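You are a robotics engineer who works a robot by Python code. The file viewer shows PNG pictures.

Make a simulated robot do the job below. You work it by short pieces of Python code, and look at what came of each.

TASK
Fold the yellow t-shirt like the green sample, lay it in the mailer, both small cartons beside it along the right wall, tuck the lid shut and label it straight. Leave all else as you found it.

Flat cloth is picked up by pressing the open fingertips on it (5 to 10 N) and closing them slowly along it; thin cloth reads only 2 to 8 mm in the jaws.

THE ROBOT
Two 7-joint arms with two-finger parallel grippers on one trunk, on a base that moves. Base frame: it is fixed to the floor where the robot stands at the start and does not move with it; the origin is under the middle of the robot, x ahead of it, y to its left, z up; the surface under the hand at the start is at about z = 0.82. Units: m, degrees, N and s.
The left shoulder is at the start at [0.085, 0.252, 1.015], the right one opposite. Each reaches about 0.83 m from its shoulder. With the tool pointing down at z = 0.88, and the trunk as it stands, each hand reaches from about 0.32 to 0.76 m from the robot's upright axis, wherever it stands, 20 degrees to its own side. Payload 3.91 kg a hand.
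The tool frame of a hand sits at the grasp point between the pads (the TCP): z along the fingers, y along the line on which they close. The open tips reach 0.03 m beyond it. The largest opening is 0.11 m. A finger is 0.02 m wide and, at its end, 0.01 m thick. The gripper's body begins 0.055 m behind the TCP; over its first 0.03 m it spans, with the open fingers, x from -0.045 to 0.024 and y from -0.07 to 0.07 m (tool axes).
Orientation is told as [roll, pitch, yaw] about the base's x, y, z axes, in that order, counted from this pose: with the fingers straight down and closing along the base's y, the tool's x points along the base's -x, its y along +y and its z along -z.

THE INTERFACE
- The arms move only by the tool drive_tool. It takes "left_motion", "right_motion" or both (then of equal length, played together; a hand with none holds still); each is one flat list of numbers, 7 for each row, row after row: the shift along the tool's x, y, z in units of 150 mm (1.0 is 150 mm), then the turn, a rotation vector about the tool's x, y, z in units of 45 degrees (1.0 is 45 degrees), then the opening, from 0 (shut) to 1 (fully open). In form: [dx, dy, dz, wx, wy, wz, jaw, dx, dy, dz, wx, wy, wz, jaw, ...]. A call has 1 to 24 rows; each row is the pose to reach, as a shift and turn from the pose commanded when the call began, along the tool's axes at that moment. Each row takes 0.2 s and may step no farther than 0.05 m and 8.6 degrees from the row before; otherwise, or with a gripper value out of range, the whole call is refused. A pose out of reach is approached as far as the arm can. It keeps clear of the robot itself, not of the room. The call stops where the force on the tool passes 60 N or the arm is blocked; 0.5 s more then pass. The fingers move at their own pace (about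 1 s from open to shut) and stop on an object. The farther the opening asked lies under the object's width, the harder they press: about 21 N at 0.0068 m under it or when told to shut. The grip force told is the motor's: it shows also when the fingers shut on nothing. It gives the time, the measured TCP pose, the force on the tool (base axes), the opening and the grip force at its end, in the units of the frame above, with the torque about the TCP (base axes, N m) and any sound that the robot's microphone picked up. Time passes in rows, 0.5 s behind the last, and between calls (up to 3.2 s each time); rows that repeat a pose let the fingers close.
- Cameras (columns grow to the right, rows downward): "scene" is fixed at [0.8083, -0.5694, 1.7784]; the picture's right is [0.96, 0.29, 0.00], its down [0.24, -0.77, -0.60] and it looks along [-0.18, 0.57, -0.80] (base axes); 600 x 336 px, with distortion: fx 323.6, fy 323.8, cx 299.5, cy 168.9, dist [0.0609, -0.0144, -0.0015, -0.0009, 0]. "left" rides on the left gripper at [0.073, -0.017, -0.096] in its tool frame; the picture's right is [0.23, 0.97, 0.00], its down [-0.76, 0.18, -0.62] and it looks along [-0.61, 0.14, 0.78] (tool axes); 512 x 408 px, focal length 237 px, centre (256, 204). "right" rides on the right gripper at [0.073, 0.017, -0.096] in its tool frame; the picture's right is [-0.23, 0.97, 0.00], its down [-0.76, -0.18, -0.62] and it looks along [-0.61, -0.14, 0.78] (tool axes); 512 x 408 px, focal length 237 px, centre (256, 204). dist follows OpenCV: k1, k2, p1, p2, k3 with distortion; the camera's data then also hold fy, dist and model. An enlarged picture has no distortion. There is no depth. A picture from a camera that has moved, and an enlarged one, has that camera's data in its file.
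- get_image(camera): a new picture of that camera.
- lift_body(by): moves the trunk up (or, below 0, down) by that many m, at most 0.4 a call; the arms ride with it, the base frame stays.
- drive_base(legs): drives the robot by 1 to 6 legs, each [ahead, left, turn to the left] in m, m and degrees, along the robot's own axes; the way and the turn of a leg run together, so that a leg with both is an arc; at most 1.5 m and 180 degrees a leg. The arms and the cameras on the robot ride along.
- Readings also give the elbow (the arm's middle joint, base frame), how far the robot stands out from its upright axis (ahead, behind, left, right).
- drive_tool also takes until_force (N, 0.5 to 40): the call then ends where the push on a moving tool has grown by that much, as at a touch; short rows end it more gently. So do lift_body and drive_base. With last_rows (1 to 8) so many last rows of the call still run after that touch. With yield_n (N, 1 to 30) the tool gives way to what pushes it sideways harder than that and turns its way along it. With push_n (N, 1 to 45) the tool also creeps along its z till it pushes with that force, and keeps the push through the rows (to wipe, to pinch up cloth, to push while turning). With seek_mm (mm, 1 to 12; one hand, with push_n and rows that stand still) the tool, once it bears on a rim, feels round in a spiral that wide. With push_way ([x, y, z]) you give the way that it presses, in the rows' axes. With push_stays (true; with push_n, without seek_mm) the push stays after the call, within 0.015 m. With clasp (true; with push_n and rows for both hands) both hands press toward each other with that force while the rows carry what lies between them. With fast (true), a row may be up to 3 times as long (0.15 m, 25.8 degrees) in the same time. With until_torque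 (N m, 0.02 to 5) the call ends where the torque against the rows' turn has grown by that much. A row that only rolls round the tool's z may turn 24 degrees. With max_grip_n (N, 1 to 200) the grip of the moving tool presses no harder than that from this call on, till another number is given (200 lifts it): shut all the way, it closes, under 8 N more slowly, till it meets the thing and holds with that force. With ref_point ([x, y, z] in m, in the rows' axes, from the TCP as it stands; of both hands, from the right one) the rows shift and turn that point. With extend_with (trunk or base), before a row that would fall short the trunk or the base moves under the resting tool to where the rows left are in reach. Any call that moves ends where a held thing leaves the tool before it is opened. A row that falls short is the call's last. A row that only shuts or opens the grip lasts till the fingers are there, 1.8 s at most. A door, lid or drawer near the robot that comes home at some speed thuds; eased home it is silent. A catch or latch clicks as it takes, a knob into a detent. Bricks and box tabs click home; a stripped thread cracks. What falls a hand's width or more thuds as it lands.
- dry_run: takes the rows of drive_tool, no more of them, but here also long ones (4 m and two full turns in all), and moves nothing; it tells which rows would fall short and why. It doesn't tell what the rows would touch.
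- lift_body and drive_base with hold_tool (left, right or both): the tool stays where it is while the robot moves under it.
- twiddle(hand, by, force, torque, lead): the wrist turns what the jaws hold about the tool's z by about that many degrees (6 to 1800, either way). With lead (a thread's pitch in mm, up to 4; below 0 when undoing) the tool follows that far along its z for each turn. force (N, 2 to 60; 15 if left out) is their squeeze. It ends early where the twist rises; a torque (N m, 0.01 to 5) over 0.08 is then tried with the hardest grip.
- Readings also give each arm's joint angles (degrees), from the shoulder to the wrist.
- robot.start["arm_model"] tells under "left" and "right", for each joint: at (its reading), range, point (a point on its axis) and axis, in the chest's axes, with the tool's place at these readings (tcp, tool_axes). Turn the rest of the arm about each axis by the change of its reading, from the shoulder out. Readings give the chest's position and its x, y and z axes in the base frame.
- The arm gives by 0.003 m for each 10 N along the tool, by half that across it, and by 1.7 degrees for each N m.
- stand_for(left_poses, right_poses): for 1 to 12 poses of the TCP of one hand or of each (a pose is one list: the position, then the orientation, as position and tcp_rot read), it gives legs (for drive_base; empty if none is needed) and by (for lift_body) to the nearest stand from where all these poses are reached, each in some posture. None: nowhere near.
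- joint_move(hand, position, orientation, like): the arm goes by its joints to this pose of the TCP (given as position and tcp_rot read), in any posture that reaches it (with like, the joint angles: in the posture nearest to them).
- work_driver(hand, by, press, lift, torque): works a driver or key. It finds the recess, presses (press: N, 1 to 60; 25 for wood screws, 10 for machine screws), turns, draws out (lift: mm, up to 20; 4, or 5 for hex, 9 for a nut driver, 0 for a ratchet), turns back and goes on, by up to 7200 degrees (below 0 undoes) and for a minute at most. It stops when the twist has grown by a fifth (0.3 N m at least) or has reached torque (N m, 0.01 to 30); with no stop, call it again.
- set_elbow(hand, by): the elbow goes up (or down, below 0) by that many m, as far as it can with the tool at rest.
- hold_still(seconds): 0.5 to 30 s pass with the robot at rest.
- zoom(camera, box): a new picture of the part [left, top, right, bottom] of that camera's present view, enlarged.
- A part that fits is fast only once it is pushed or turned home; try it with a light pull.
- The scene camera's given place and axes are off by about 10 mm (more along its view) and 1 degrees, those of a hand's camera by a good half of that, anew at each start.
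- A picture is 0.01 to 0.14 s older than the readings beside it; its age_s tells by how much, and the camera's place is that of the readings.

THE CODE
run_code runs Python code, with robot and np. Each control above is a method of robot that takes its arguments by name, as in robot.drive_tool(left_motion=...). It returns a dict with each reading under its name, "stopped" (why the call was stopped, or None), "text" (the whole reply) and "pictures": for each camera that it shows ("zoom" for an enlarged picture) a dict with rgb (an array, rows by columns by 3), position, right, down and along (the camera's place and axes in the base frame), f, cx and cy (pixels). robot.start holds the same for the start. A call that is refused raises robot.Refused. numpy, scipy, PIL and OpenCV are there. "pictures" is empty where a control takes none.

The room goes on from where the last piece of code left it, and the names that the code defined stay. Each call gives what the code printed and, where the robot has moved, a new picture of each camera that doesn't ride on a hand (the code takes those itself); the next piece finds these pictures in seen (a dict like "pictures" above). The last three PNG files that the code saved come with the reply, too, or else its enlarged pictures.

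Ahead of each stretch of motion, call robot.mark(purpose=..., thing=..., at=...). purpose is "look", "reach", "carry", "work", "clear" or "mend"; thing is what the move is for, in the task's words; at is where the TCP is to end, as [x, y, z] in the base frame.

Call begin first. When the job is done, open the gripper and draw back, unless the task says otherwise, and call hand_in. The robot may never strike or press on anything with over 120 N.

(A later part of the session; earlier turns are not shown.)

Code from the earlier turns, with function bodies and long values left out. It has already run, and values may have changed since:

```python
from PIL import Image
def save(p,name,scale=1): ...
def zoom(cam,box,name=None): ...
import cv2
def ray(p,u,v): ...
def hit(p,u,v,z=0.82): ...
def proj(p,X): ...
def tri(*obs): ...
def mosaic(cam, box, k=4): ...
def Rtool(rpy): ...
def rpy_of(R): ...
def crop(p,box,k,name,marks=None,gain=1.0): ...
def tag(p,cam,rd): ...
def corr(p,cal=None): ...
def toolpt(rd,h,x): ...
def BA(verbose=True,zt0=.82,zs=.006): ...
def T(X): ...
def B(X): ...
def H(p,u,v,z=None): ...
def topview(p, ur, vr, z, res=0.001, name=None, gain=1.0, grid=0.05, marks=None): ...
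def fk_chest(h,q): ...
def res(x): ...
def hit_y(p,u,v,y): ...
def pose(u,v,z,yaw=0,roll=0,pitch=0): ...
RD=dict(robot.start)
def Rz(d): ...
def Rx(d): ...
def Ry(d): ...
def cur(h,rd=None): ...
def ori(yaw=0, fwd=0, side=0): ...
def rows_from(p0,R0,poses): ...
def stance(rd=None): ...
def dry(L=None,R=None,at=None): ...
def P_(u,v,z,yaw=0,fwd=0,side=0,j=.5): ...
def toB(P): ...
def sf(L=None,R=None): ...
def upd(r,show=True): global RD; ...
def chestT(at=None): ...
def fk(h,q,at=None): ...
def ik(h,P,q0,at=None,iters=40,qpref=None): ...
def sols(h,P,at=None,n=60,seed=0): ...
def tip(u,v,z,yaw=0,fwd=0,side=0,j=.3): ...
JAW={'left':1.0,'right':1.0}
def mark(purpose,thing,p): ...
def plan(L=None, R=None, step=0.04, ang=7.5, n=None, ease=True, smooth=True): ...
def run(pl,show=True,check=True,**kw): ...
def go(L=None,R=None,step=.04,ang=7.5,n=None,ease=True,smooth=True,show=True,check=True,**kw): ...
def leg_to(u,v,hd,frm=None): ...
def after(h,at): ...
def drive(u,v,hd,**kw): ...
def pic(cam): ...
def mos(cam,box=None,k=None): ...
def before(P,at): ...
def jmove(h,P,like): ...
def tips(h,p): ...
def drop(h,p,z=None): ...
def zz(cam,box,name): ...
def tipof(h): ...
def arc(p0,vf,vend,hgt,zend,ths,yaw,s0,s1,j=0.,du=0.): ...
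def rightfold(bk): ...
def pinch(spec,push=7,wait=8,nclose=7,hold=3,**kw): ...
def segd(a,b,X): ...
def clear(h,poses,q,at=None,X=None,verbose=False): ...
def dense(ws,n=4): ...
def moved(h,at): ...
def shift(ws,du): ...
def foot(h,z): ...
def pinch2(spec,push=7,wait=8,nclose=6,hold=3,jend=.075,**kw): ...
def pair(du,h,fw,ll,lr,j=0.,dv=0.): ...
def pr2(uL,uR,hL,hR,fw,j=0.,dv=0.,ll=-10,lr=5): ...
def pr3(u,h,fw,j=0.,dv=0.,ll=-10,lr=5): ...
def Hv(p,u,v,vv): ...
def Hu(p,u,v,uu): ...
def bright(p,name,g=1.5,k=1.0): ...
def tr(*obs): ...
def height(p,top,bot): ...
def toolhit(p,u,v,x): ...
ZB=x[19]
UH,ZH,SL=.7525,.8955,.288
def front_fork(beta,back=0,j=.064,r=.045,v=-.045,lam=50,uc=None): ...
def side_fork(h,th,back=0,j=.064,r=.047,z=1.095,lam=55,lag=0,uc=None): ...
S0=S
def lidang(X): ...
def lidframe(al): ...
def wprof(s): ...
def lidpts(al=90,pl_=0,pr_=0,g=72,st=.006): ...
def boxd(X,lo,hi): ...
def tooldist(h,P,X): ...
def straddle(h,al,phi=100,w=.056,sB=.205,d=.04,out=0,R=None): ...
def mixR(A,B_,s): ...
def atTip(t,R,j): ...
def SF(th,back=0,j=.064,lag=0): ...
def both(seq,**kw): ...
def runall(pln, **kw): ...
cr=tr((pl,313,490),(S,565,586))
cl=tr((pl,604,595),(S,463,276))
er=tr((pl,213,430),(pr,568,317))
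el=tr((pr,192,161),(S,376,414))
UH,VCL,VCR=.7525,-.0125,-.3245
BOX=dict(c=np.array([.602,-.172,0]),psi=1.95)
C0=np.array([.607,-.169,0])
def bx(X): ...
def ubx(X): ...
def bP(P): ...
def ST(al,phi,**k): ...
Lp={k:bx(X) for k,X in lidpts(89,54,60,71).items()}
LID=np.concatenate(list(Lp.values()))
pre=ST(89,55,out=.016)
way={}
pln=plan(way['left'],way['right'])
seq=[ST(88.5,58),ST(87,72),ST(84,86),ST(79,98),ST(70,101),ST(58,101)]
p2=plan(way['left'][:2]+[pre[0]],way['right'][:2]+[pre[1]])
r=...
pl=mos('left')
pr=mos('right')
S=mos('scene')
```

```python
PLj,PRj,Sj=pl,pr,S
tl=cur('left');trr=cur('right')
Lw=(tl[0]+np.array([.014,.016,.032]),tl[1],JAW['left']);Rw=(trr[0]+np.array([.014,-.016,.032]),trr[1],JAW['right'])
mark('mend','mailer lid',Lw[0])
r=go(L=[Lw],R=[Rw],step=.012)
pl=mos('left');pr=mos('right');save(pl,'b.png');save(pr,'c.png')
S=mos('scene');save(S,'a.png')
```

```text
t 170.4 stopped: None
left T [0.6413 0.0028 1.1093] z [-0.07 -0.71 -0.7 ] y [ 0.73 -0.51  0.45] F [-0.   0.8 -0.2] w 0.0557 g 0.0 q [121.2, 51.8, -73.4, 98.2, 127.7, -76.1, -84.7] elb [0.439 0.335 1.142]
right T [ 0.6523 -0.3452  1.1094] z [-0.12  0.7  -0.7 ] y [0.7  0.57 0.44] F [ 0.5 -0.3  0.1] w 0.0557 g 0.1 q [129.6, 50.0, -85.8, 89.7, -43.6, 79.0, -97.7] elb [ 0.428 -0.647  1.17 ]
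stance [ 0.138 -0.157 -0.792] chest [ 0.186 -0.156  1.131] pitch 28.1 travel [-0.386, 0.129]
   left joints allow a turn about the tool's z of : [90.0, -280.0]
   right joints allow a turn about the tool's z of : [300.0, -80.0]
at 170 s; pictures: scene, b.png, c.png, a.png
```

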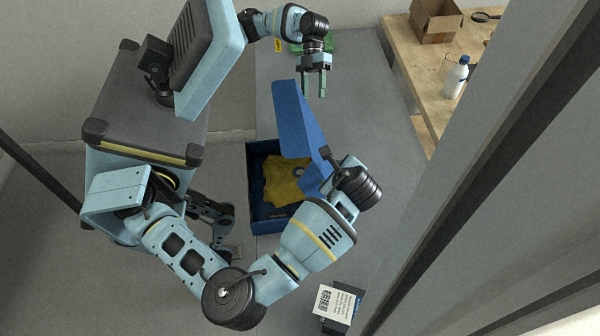

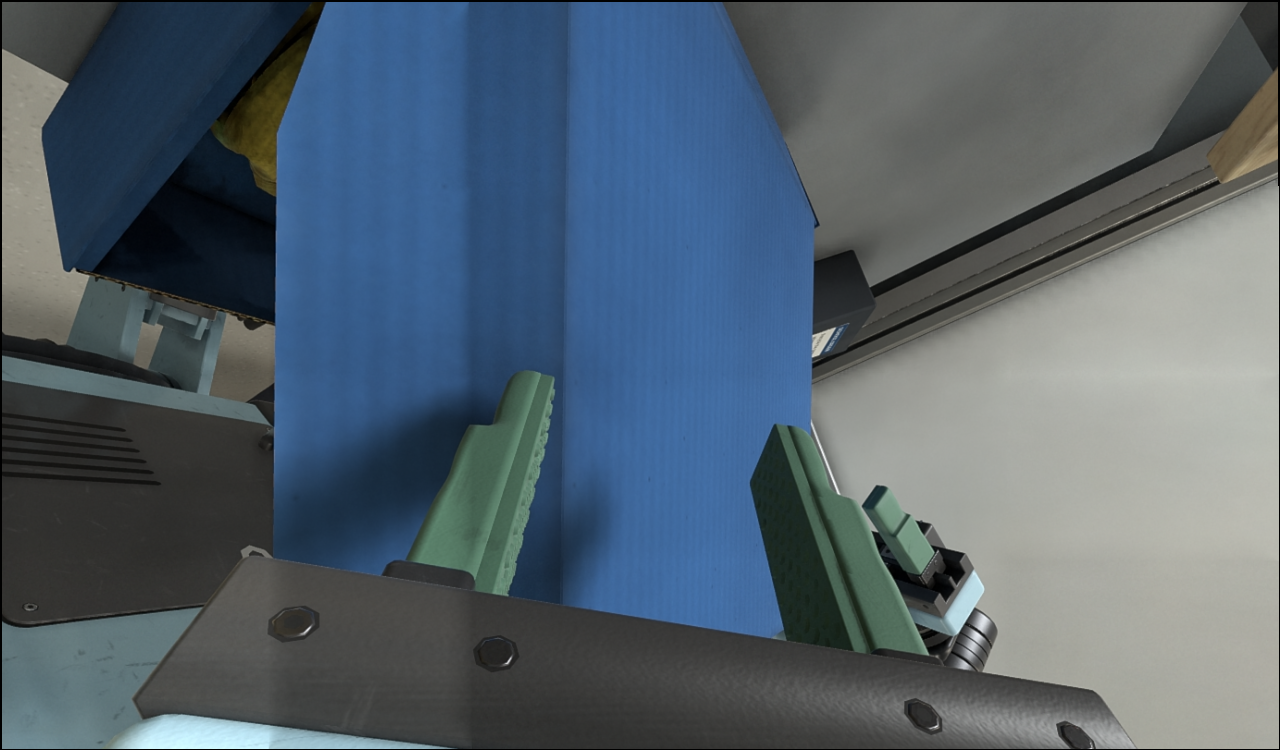

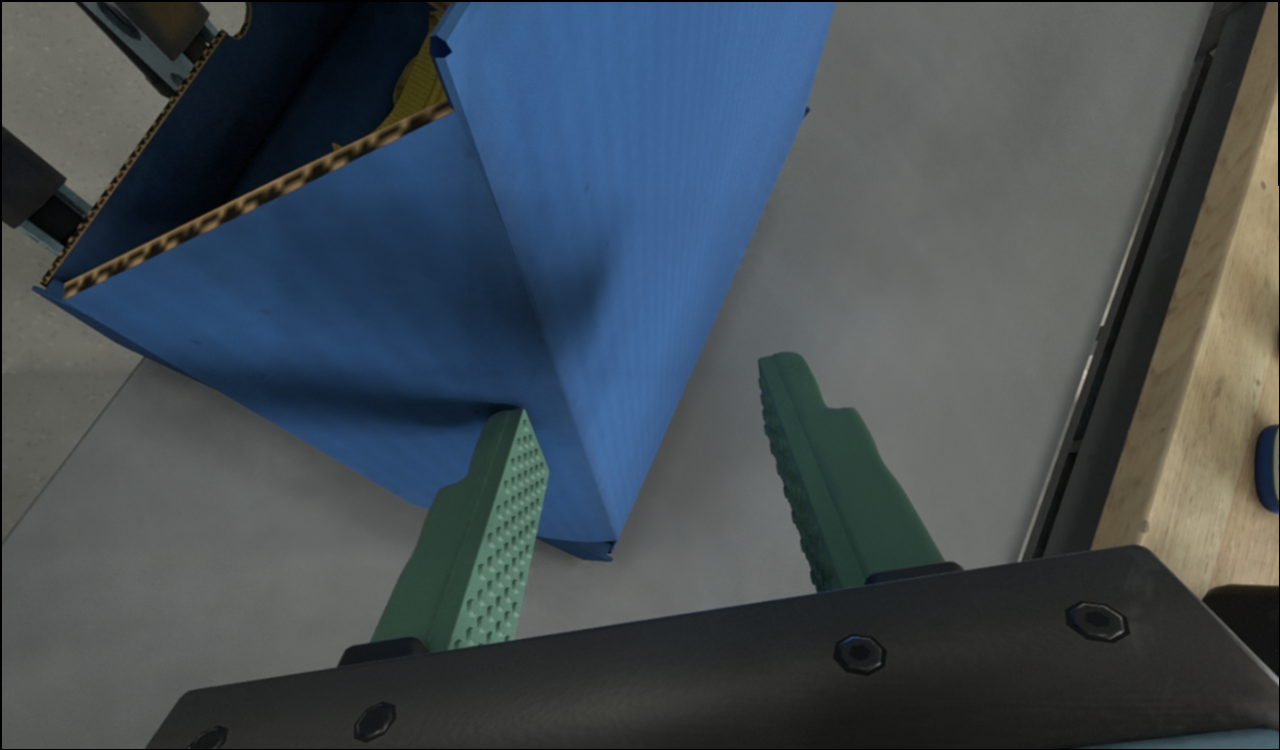

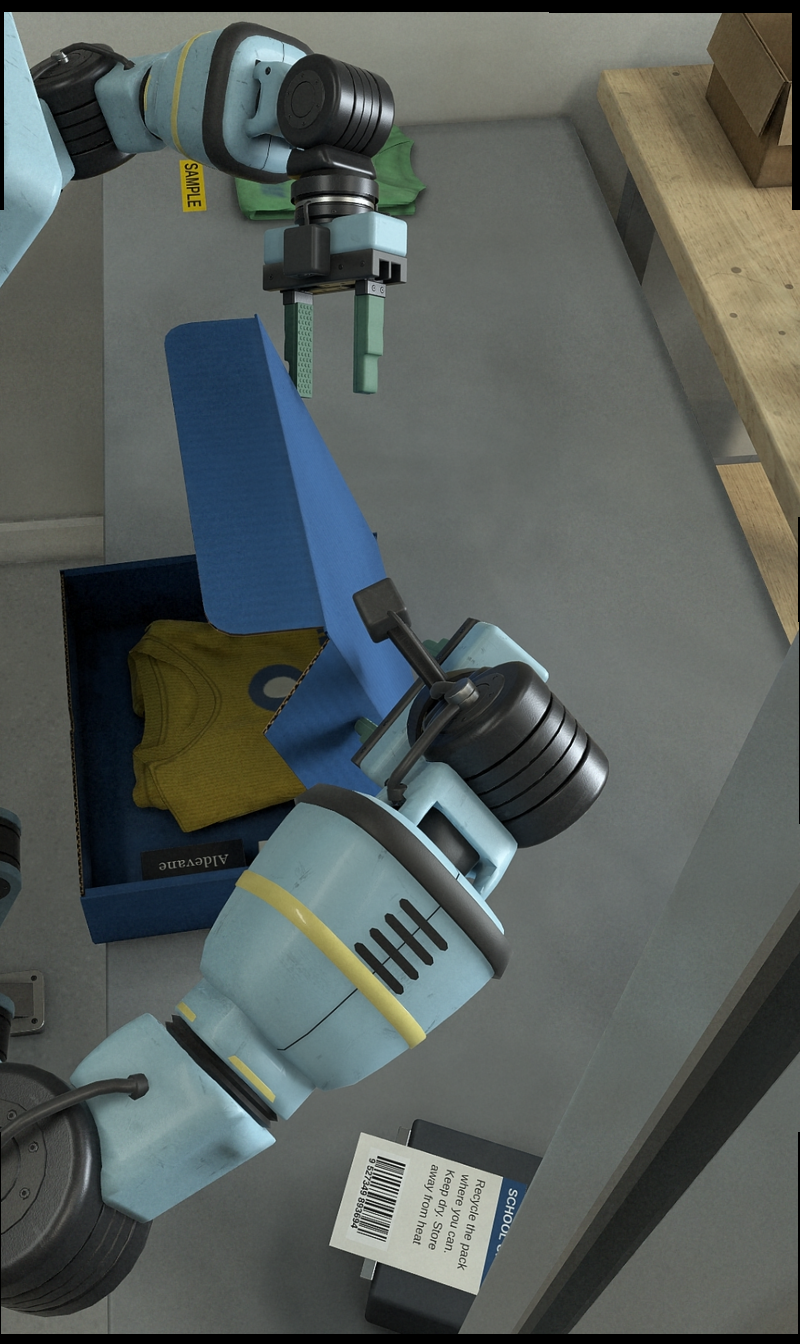

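```python
FL=H(S,61,571,ZB);FR=H(S,81,897,ZB);print(FL,FR,H(pl,66,270,ZB),H(pr,33,289,ZB),'BR',H(pr,612,558,ZB),'BL',H(pr,808,110,ZB),H(S,377,534,ZB))
cr=tr((pr,437,42),(S,326,628));print('crease R',cr)
print('R flap corner',tr((pr,66,296),(S,264,735)))
def fitbox(obs):
    A=np.array([o[0] for o in obs])[:,:2]-C0[:2];Bq=np.array([o[1][:2] for o in obs])
    a=A-A.mean(0);b=Bq-Bq.mean(0);psi=np.degrees(np.arctan2((a[:,0]*b[:,1]-a[:,1]*b[:,0]).sum(),(a*b).sum()))
    c=Bq.mean(0)-Rz(psi)[:2,:2]@A.mean(0);BOX.update(c=np.r_[c,0],psi=psi)
    print('box',c.round(4),round(psi,2),'resid',[(bx(np.r_[o[0],0])[:2]-o[1][:2]).round(4).tolist() for o in obs])
mFL,mFR,mBL,mBR=[.460,-.001],[.4615,-.3375],[.753,-.001],[.7545,-.339]
fitbox([(mFL,FL),(mFR,FR),(mFR,H(pr,33,289,ZB)),(mBR,H(pr,612,558,ZB)),(mBL,H(S,377,534,ZB))])
X=ubx(cr[0]);print(X,lidang(X))
```

```text
[ 0.3915 -0.0177  0.8953] [ 0.4122 -0.3545  0.8953] [ 0.3879 -0.0222  0.8953] [ 0.4111 -0.3534  0.8953] BR [ 0.7053 -0.334   0.8953] BL [ 0.6842 -0.001   0.8953] [0.6864 0.0002 0.8953]
crease R (array([ 0.5983, -0.3301,  1.1666]), [0.0002, 0.0002])
R flap corner (array([ 0.5551, -0.3661,  1.111 ]), [0.0013, 0.0013])
box [ 0.5481 -0.176 ] 3.39 resid [[-0.0, 0.0007], [0.0006, 0.0017], [0.0018, 0.0005], [0.0001, -0.003], [-0.0024, 0.0001]]
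[ 0.648  -0.3258  1.1666] 68.91463276618225
at 170 s; pictures: none, as the robot has not moved
```

```python
def hook(h,al,phi,w=.036,sA=.2,d=.04,out=0,lam=55):
    sg=1 if h=='left' else -1
    R=ori(-90,0,-sg*lam)
    s_,n_=lidframe(al);V=np.array([0,1.,0]);ph=np.radians(phi)
    fd=sg*np.cos(ph)*V+np.sin(ph)*n_;fn=sg*np.sin(ph)*V-np.cos(ph)*n_
    Ap=np.array([UH,VCL if sg>0 else VCR,ZH])+sA*s_+d*fd+.0015*fn+out*sg*V
    return (Ap-R@np.array([-sg*.007,w/2,.029]),R,w/.11)
def HK(al,phi,**k): return [bP(hook(h,al,phi,**k)) for h in('left','right')]
pre=HK(84,55,out=.04)
way={}
for i,h in enumerate(('left','right')):
    sg=1-2*i;p,R0=cur(h)
    way[h]=[(p+Rz(BOX['psi'])@np.array([.004,sg*.03,.003]),mixR(R0,pre[i][1],.3),.46),pre[i]]
    print(p,pre[i][0])
pln=plan(way['left'],way['right'],step=.012)
mark('mend','mailer lid, side flaps',pre[0][0])
r=run(pln)
pl=mos('left');pr=mos('right');save(pl,'b.png');save(pr,'c.png')
S=mos('scene');save(S,'a.png')
```

```text
[0.6413 0.0028 1.1093] [0.6081 0.0764 1.102 ]
[ 0.6523 -0.3452  1.1094] [ 0.6375 -0.4186  1.102 ]
t 173.4 stopped: None
left T [0.6086 0.0763 1.1027] z [ 0.05 -0.82 -0.58] y [1.   0.06 0.  ] F [-0.1  0.1 -1.1] w 0.0374 g 0.0 q [118.7, 70.5, -75.1, 108.4, 135.7, -66.6, -50.3] elb [0.351 0.397 1.132]
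right T [ 0.6371 -0.4194  1.1027] z [-0.05  0.82 -0.57] y [1.   0.06 0.  ] F [ 0.1 -0.  -0.1] w 0.0357 g 0.1 q [128.0, 63.5, -88.4, 93.0, -35.2, 75.4, -66.3] elb [ 0.367 -0.695  1.154]
stance [ 0.138 -0.157 -0.792] chest [ 0.186 -0.156  1.132] pitch 28.0 travel [-0.386, 0.129]
   left joints allow a turn about the tool's z of : [130.0, -230.0]
   right joints allow a turn about the tool's z of : [260.0, -110.0]
at 173 s; pictures: scene, b.png, c.png, a.png
```

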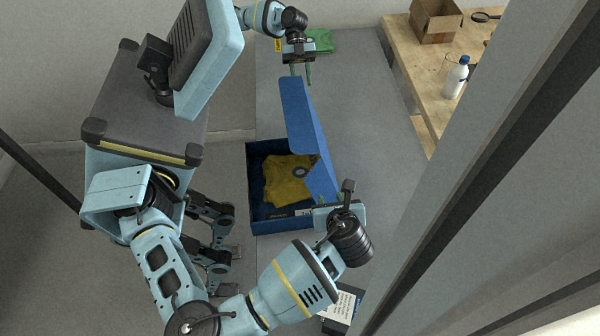

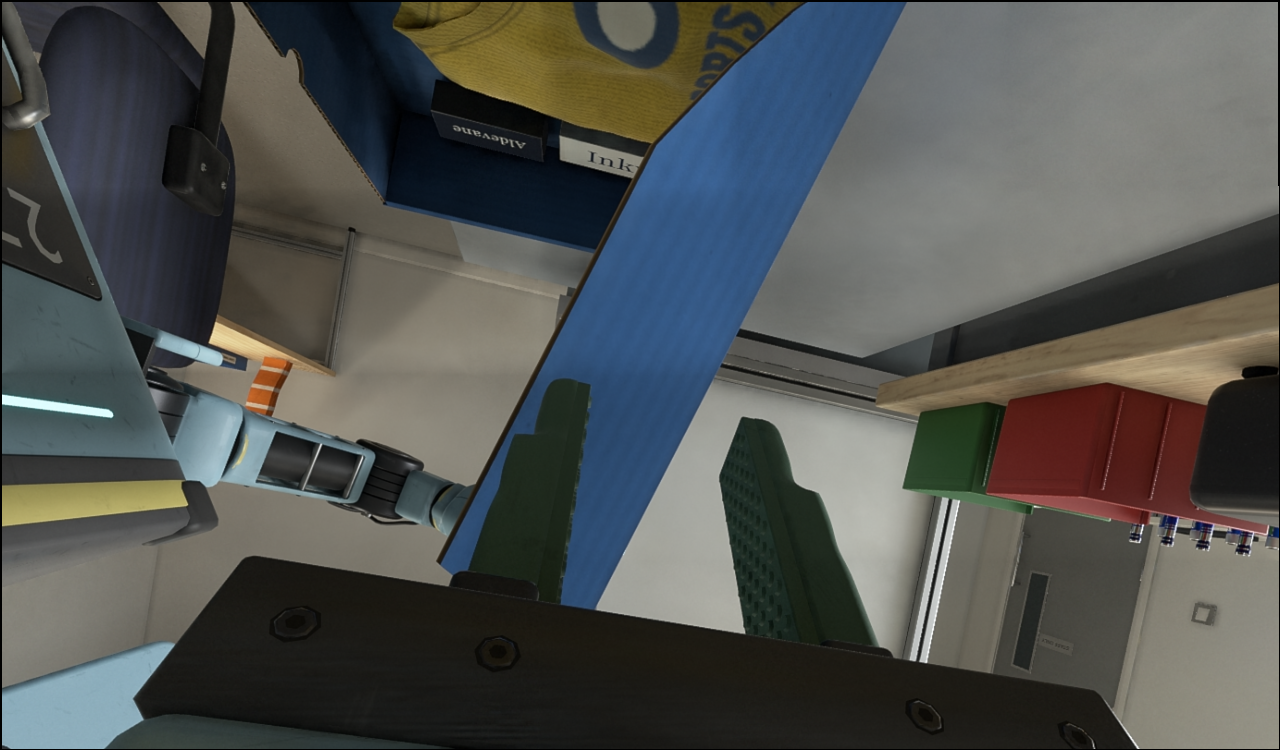

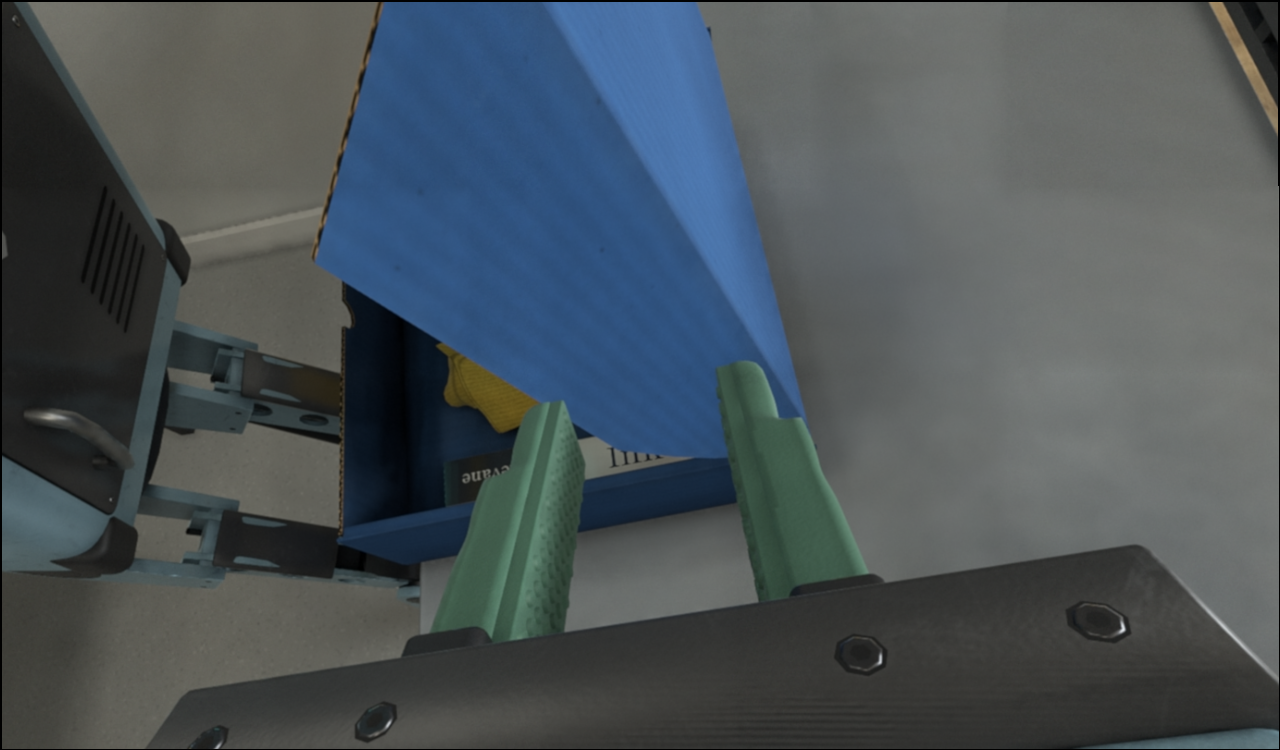

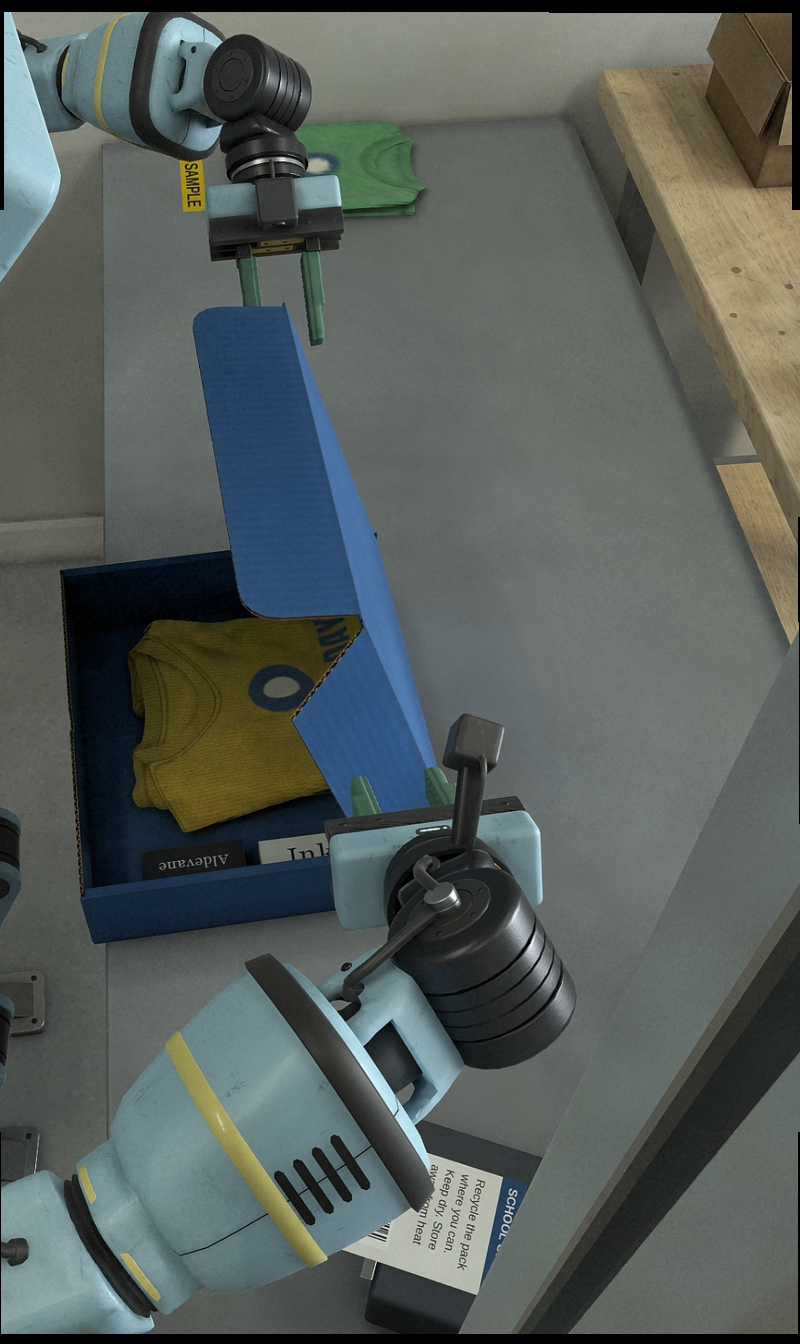

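```python
print('box chk',ubx(H(S,61,571,ZB)),ubx(H(S,81,897,ZB)),ubx(H(pr,338,541,ZB)),ubx(H(pl,386,204,ZB)))
def lidco(X,al):
    s_,n_=lidframe(al);Y=ubx(X)-[UH,0,ZH];return np.array([Y@s_,Y@n_,Y[1]]).round(4)
cR=Hv(S,360,615,bx([.67,VCR,0])[1]);cL=Hv(S,285,305,bx([.67,VCL,0])[1])
print(ubx(cR),lidang(ubx(cR)),ubx(cL),lidang(ubx(cL)))
al=(lidang(ubx(cR))+lidang(ubx(cL)))/2
e=tr((pr,315,261),(S,293,719));print('R corner',e,lidco(e[0],al))
def onedge(p,px,h,al):
    # flap angle at which the flap's outer edge lies on this pixel's ray
    sg=1 if h=='left' else -1;o,d=ray(corr(p),*px);o=ubx(T(o));d=Rz(-BOX['psi'])@T(d);s_,n_=lidframe(al);vc=VCL if sg>0 else VCR
    t=np.linspace(.05,.35,3000);X=o+t[:,None]*d-[UH,vc,ZH];r=np.hypot(X@n_,X[:,1]);i=np.where(r<.072)[0]
    if not len(i): i=[r.argmin()]
    i=i[0];return np.round([X[i]@s_,X[i]@n_,sg*X[i,1],np.degrees(np.arctan2(X[i]@n_,sg*X[i,1])),r[i]],4)
for px in[(652,147),(545,355),(439,562)]: print('L',onedge(pl,px,'left',al))
for px in[(315,261),(460,348),(610,441)]: print('R',onedge(pr,px,'right',al))
for px in[(800,200),(680,440)]: print('L crease',lidco(Hv(pl,*px,bx([.69,VCL,0])[1]),al))
for px in[(600,100),(700,270)]: print('R crease',lidco(Hv(pr,*px,bx([.69,VCR,0])[1]),al))
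```

```text
box chk [ 0.46   -0.0017  0.8953] [ 0.4608 -0.3391  0.8953] [ 0.4582 -0.3379  0.8953] [ 0.464  -0.3514  0.8953]
[ 0.6691 -0.3244  1.1738] 73.31462953956357 [ 0.6691 -0.0124  1.1713] 73.17784222039163
R corner (array([ 0.5746, -0.3664,  1.1262]), [0.001, 0.001]) [ 0.2585  0.0583 -0.3606]
L [ 0.1318  0.0486  0.0531 42.4693  0.0719]
L [ 0.1954  0.0484  0.0532 42.2706  0.0719]
L [ 0.2583  0.0481  0.0536 41.8867  0.072 ]
R [ 0.2811  0.0256  0.0673 20.8146  0.072 ]
R [ 0.2535  0.0249  0.0675 20.2768  0.072 ]
R [ 0.1988  0.0253  0.0674 20.5898  0.072 ]
L crease [ 0.0895 -0.0016 -0.0148]
L crease [ 0.1906 -0.0027 -0.0131]
R crease [ 0.23    0.0002 -0.3243]
R crease [ 0.1624  0.0022 -0.3253]
at 173 s; pictures: none, as the robot has not moved
```

```python
def HK2(al,pL,pR,out=0,wl=.034,wr=.036): return [bP(hook('left',al,pL,w=wl,d=.046,sA=.21,out=out)),bP(hook('right',al,pR,w=wr,d=.046,sA=.21,out=out))]
AL=73.2
Lp={k:bx(X) for k,X in lidpts(AL,48,58,71).items()}
for o in(.035,.02,.01,0):
    P=HK2(AL,48,58,out=o);print(o,[tooldist(h,P[i],np.concatenate(list(Lp.values()))).round(4) for i,h in enumerate(('left','right'))])
mark('work','mailer lid, side flaps',HK2(AL,97,97)[0][0])
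r=both([HK2(AL,48,58,out=.034),HK2(AL,48,58,out=.018),HK2(AL,48,58),HK2(AL,60,67),HK2(AL,73,77),HK2(AL,86,88),HK2(AL,98,98)],step=.009)
pl=mos('left');pr=mos('right');save(pl,'b.png');save(pr,'c.png')
S=mos('scene');save(S,'a.png')
```

```text
0.035 [array([0.0263, 0.0208, 0.0756, 0.1403]), array([0.0298, 0.0236, 0.0842, 0.1031])]
0.02 [array([0.0153, 0.0122, 0.063 , 0.1257]), array([0.017 , 0.0129, 0.0697, 0.0915])]
0.01 [array([0.0082, 0.0102, 0.0548, 0.1161]), array([0.0088, 0.0103, 0.0603, 0.0842])]
0 [array([0.0019, 0.0074, 0.0466, 0.1065]), array([0.0021, 0.0083, 0.051 , 0.0758])]
t 176.9 stopped: None
left T [0.561  0.0056 1.0938] z [ 0.05 -0.82 -0.58] y [ 1.    0.06 -0.  ] F [ 0.   5.6 -1.1] w 0.0345 g 0.4 q [120.8, 68.7, -77.5, 123.0, 129.1, -55.2, -36.7] elb [0.36  0.392 1.135]
right T [ 0.5818 -0.3535  1.0944] z [-0.05  0.81 -0.58] y [1.   0.06 0.  ] F [-0.1 -4.6  0.1] w 0.0357 g 0.1 q [130.8, 65.7, -91.0, 111.0, -38.1, 62.8, -56.5] elb [ 0.355 -0.702  1.157]
stance [ 0.138 -0.157 -0.792] chest [ 0.186 -0.156  1.131] pitch 28.1 travel [-0.386, 0.129]
   left joints allow a turn about the tool's z of : [140.0, -230.0]
   right joints allow a turn about the tool's z of : [250.0, -120.0]
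at 177 s; pictures: scene, b.png, c.png, a.png
```

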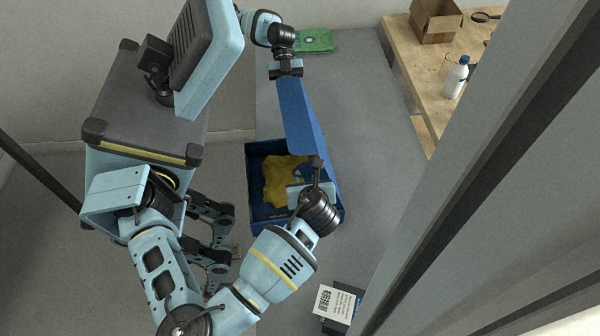

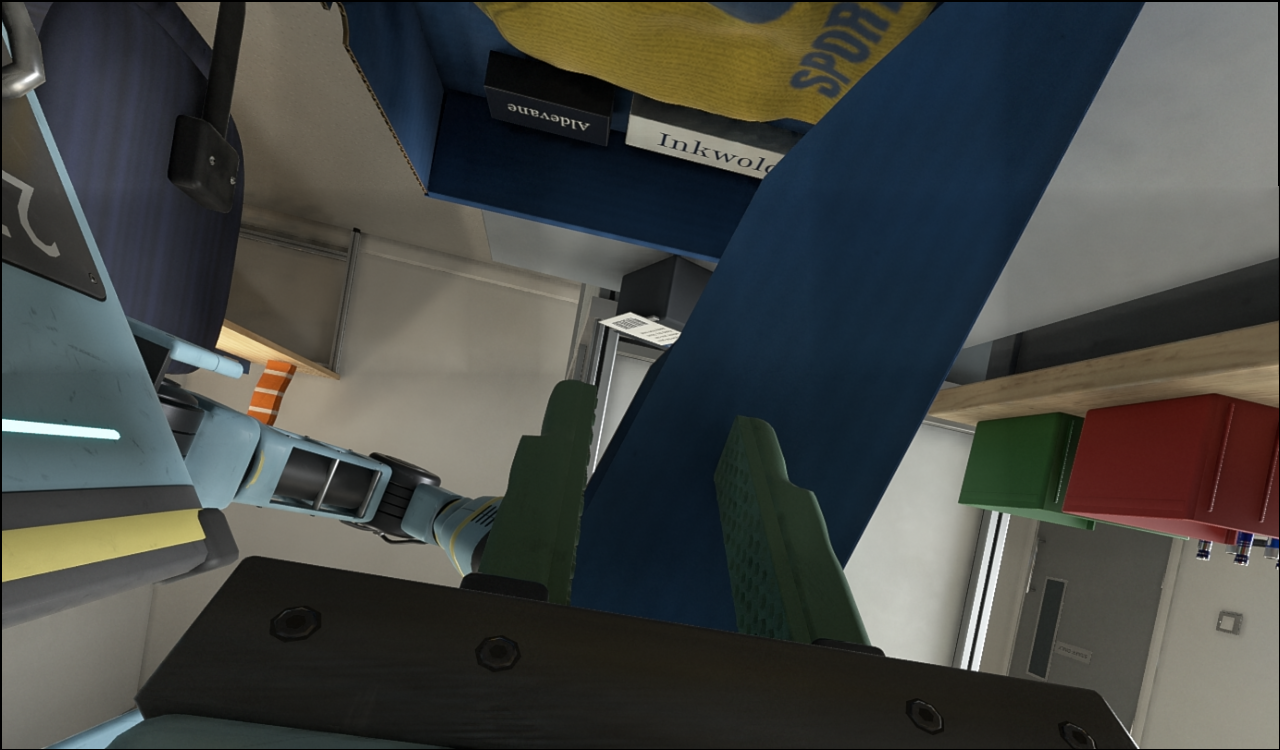

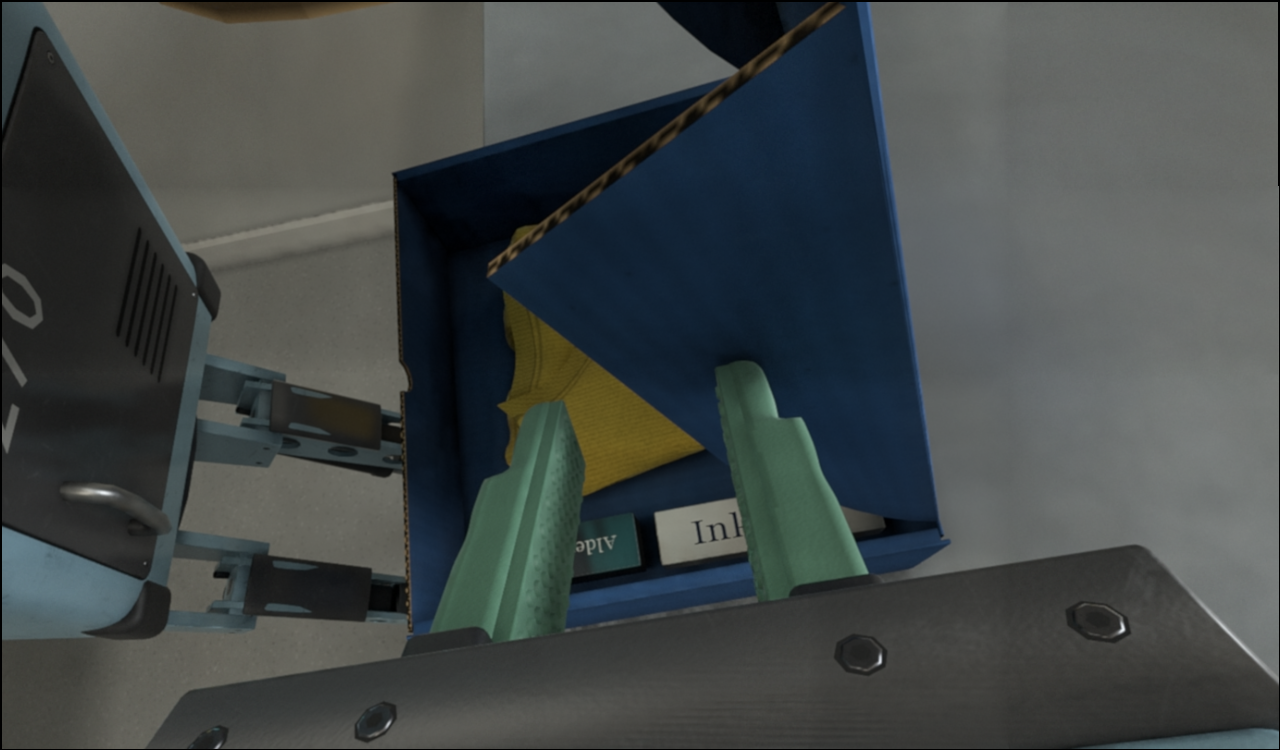

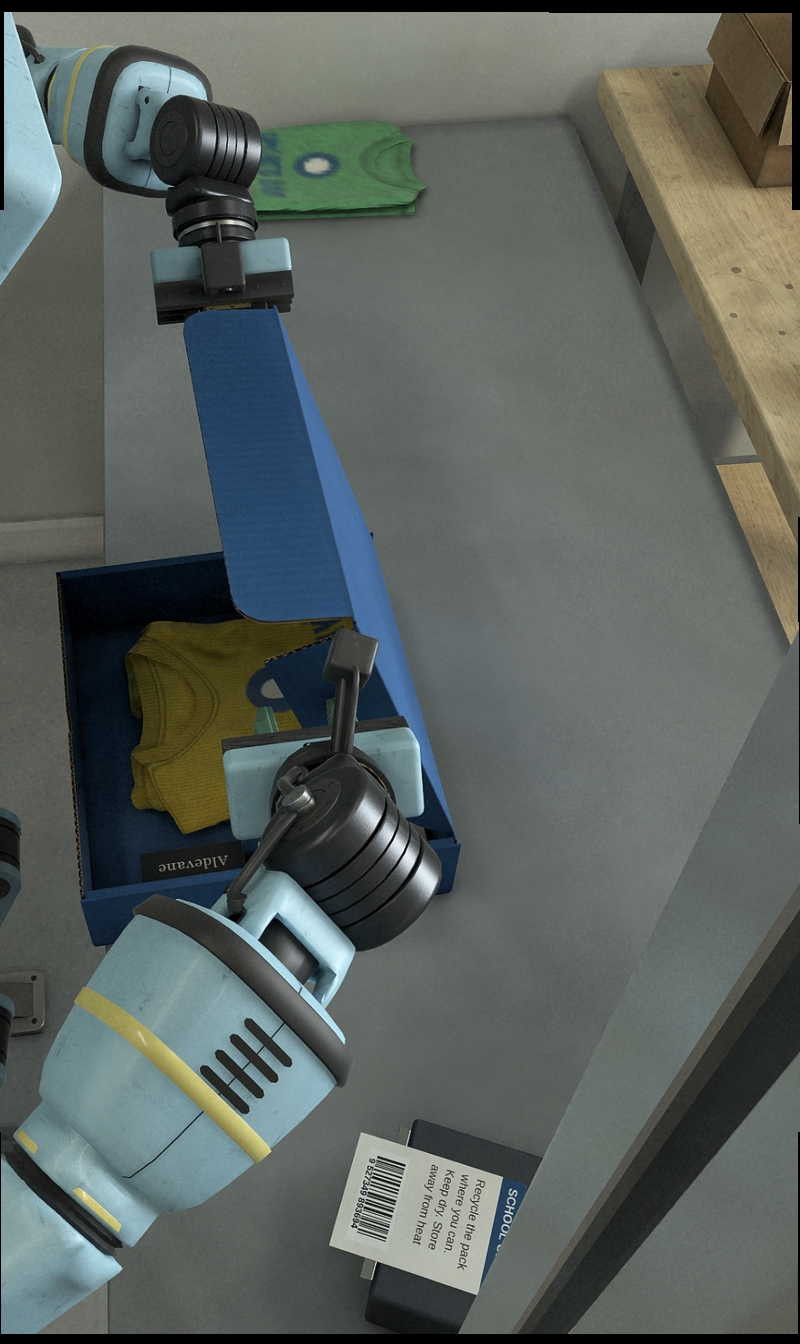

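```python
fitbox([(mFL,H(S,56,573,ZB)),(mFL,H(pr,393,173,ZB)),(mFR,H(S,81,900,ZB)),(mBR,H(S,460,841,ZB)),(mBR,H(pr,950,541,ZB)),(mBL,H(S,373,534,ZB))])
cR=Hv(S,354,619,bx([.67,VCR,0])[1]);cL=Hv(S,276,308,bx([.67,VCL,0])[1])
al=(lidang(ubx(cR))+lidang(ubx(cL)))/2;print(al)
e=tr((pr,488,272),(S,266,662));print('R corner',e,lidco(e[0],al))
def onplane_n(p,px,n,al):
    o,d=ray(corr(p),*px);o=ubx(T(o));d=Rz(-BOX['psi'])@T(d);s_,n_=lidframe(al);t=(n-(o-[UH,0,ZH])@n_)/(d@n_);return lidco(bx(o+t*d),al)
print('R edge n=.072',onplane_n(pr,(488,272),.0718,al),onplane_n(pr,(700,445),.0718,al))
for h,i in(('left',0),('right',1)):
    p,R=cur(h);sg=1-2*i;A=p+R@np.array([-sg*.007,RD[h+'_width']/2,.029]);X=lidco(A,al);print(h,X,'phi',np.degrees(np.arctan2(X[1],sg*(X[2]-(VCL,VCR)[i])-.0015)))
# overlay of the model on the three pictures
def overlay(p,pts,name,gain=1.6):
    im=np.clip(p['rgb'].astype(float)*gain,0,255).astype(np.uint8).copy();q=corr(p)
    for col,X in pts:
        for x in X:
            u=proj(q,B(x))
            if np.abs(u).max()<3000 and (B(x)-q['position'])@q['along']>.02: cv2.circle(im,(int(round(u[0])),int(round(u[1]))),1,col,-1)
    Image.fromarray(im).save(name)
def flapedge(al,ph,sg):
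    s_,n_=lidframe(al);V=np.array([0,1.,0]);d=sg*np.cos(np.radians(ph))*V+np.sin(np.radians(ph))*n_
    return bx(np.array([np.array([UH,VCL if sg>0 else VCR,ZH])+s*s_+wprof(s)*d for s in np.arange(.01,.284,.002)]))
pts=[((255,0,0),flapedge(al,90,1)),((0,255,0),flapedge(al,100,1)),((255,0,0),flapedge(al,90,-1)),((0,255,0),flapedge(al,100,-1))]
overlay(pl,pts,'b.png');overlay(pr,pts,'c.png')
```

```text
box [ 0.5465 -0.1764] 4.23 resid [[0.0006, 0.0], [0.0006, 0.0001], [0.0016, 0.0018], [-0.0015, -0.0023], [0.0016, -0.001], [-0.0029, 0.0013]]
72.38583140131823
R corner (array([ 0.5614, -0.3187,  1.1251]), [0.0014, 0.0014]) [ 0.2615  0.065  -0.312 ]
R edge n=.072 [ 0.2531  0.0718 -0.3013] [ 0.1419  0.0718 -0.3048]
left [ 0.209   0.0393 -0.0164] phi 97.82371073188527
right [ 0.2109  0.0433 -0.3207] phi 96.97839681804544
at 177 s; pictures: b.png, c.png
```

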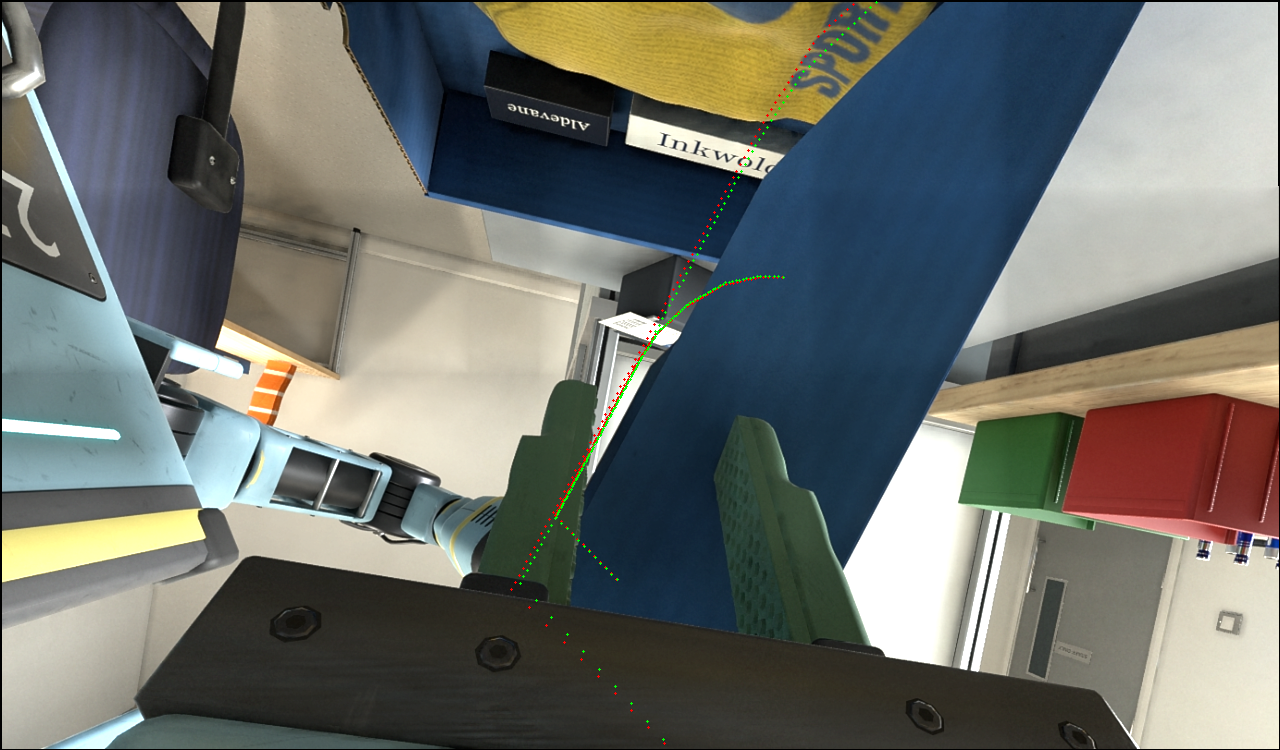

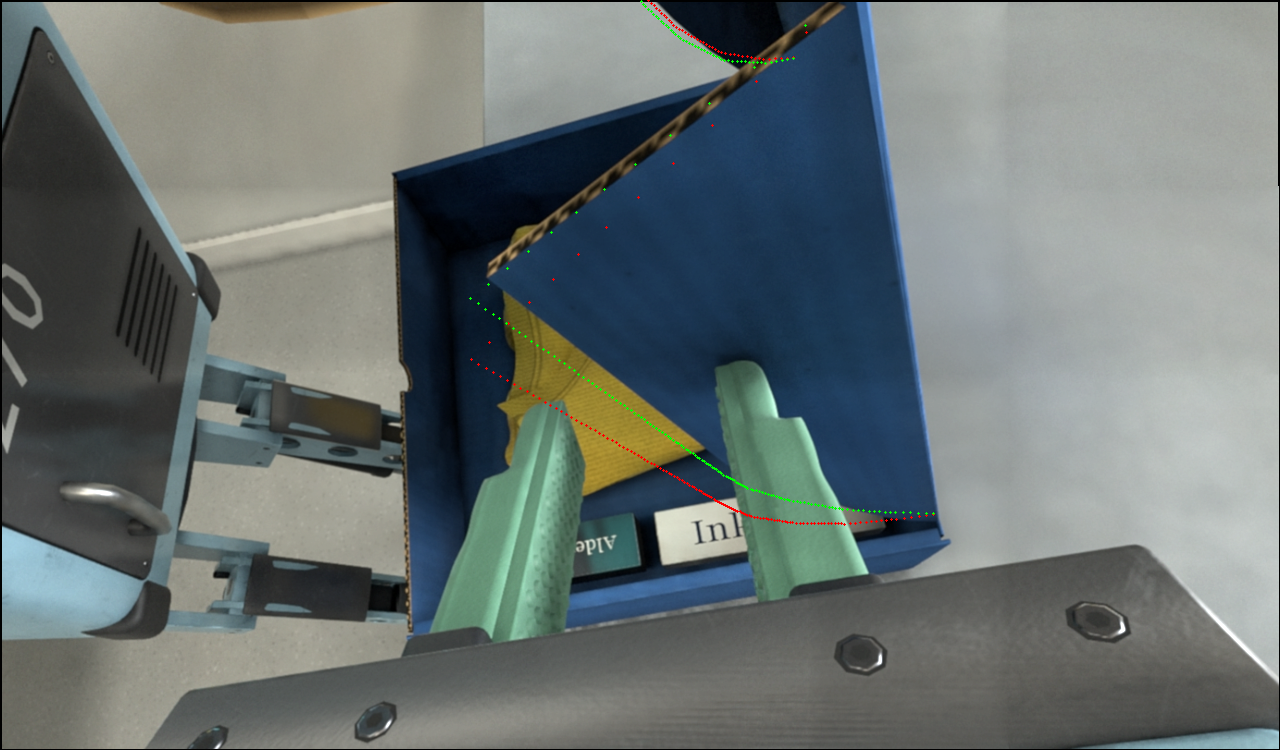

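```python
AL=al
CP={}
for h,i in(('left',0),('right',1)):
    p,R=cur(h);sg=1-2*i;off=R@np.array([-sg*.007,RD[h+'_width']/2,.029]);CP[h]=(lidco(p+off,AL),off,R)
def ARC(a,out=0):
    res=[]
    for h,sg in(('left',1),('right',-1)):
        (s,n,v),off,R=CP[h];s_,n_=lidframe(a)
        res.append((bx(np.array([UH,v+sg*out,ZH])+s*s_+n*n_)-off,R,JAW[h]))
    return res
mark('work','mailer lid',ARC(22)[0][0])
r=both([ARC(a) for a in(66,59,52,45,40)],step=.02,until_force=7)
pl=mos('left');pr=mos('right');save(pl,'b.png');save(pr,'c.png')
S=mos('scene');save(S,'a.png')
```

```text
t 182.3 stopped: None
left T [ 0.4756 -0.0009  1.0113] z [ 0.05 -0.82 -0.58] y [1.   0.06 0.  ] F [-0.7  4.4  0.7] w 0.0345 g 0.1 q [110.2, 79.4, -81.7, 142.2, 117.5, -42.4, -35.2] elb [0.303 0.416 1.113]
right T [ 0.4967 -0.3591  1.0093] z [-0.05  0.82 -0.58] y [ 1.    0.06 -0.  ] F [-0.1 -4.   0.9] w 0.0357 g 0.1 q [121.1, 79.2, -93.9, 130.3, -45.3, 52.6, -59.3] elb [ 0.286 -0.731  1.124]
stance [ 0.138 -0.157 -0.792] chest [ 0.186 -0.156  1.131] pitch 28.1 travel [-0.386, 0.129]
   left joints allow a turn about the tool's z of : [140.0, -210.0]
   right joints allow a turn about the tool's z of : [240.0, -110.0]
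at 182 s; pictures: scene, b.png, c.png, a.png
```

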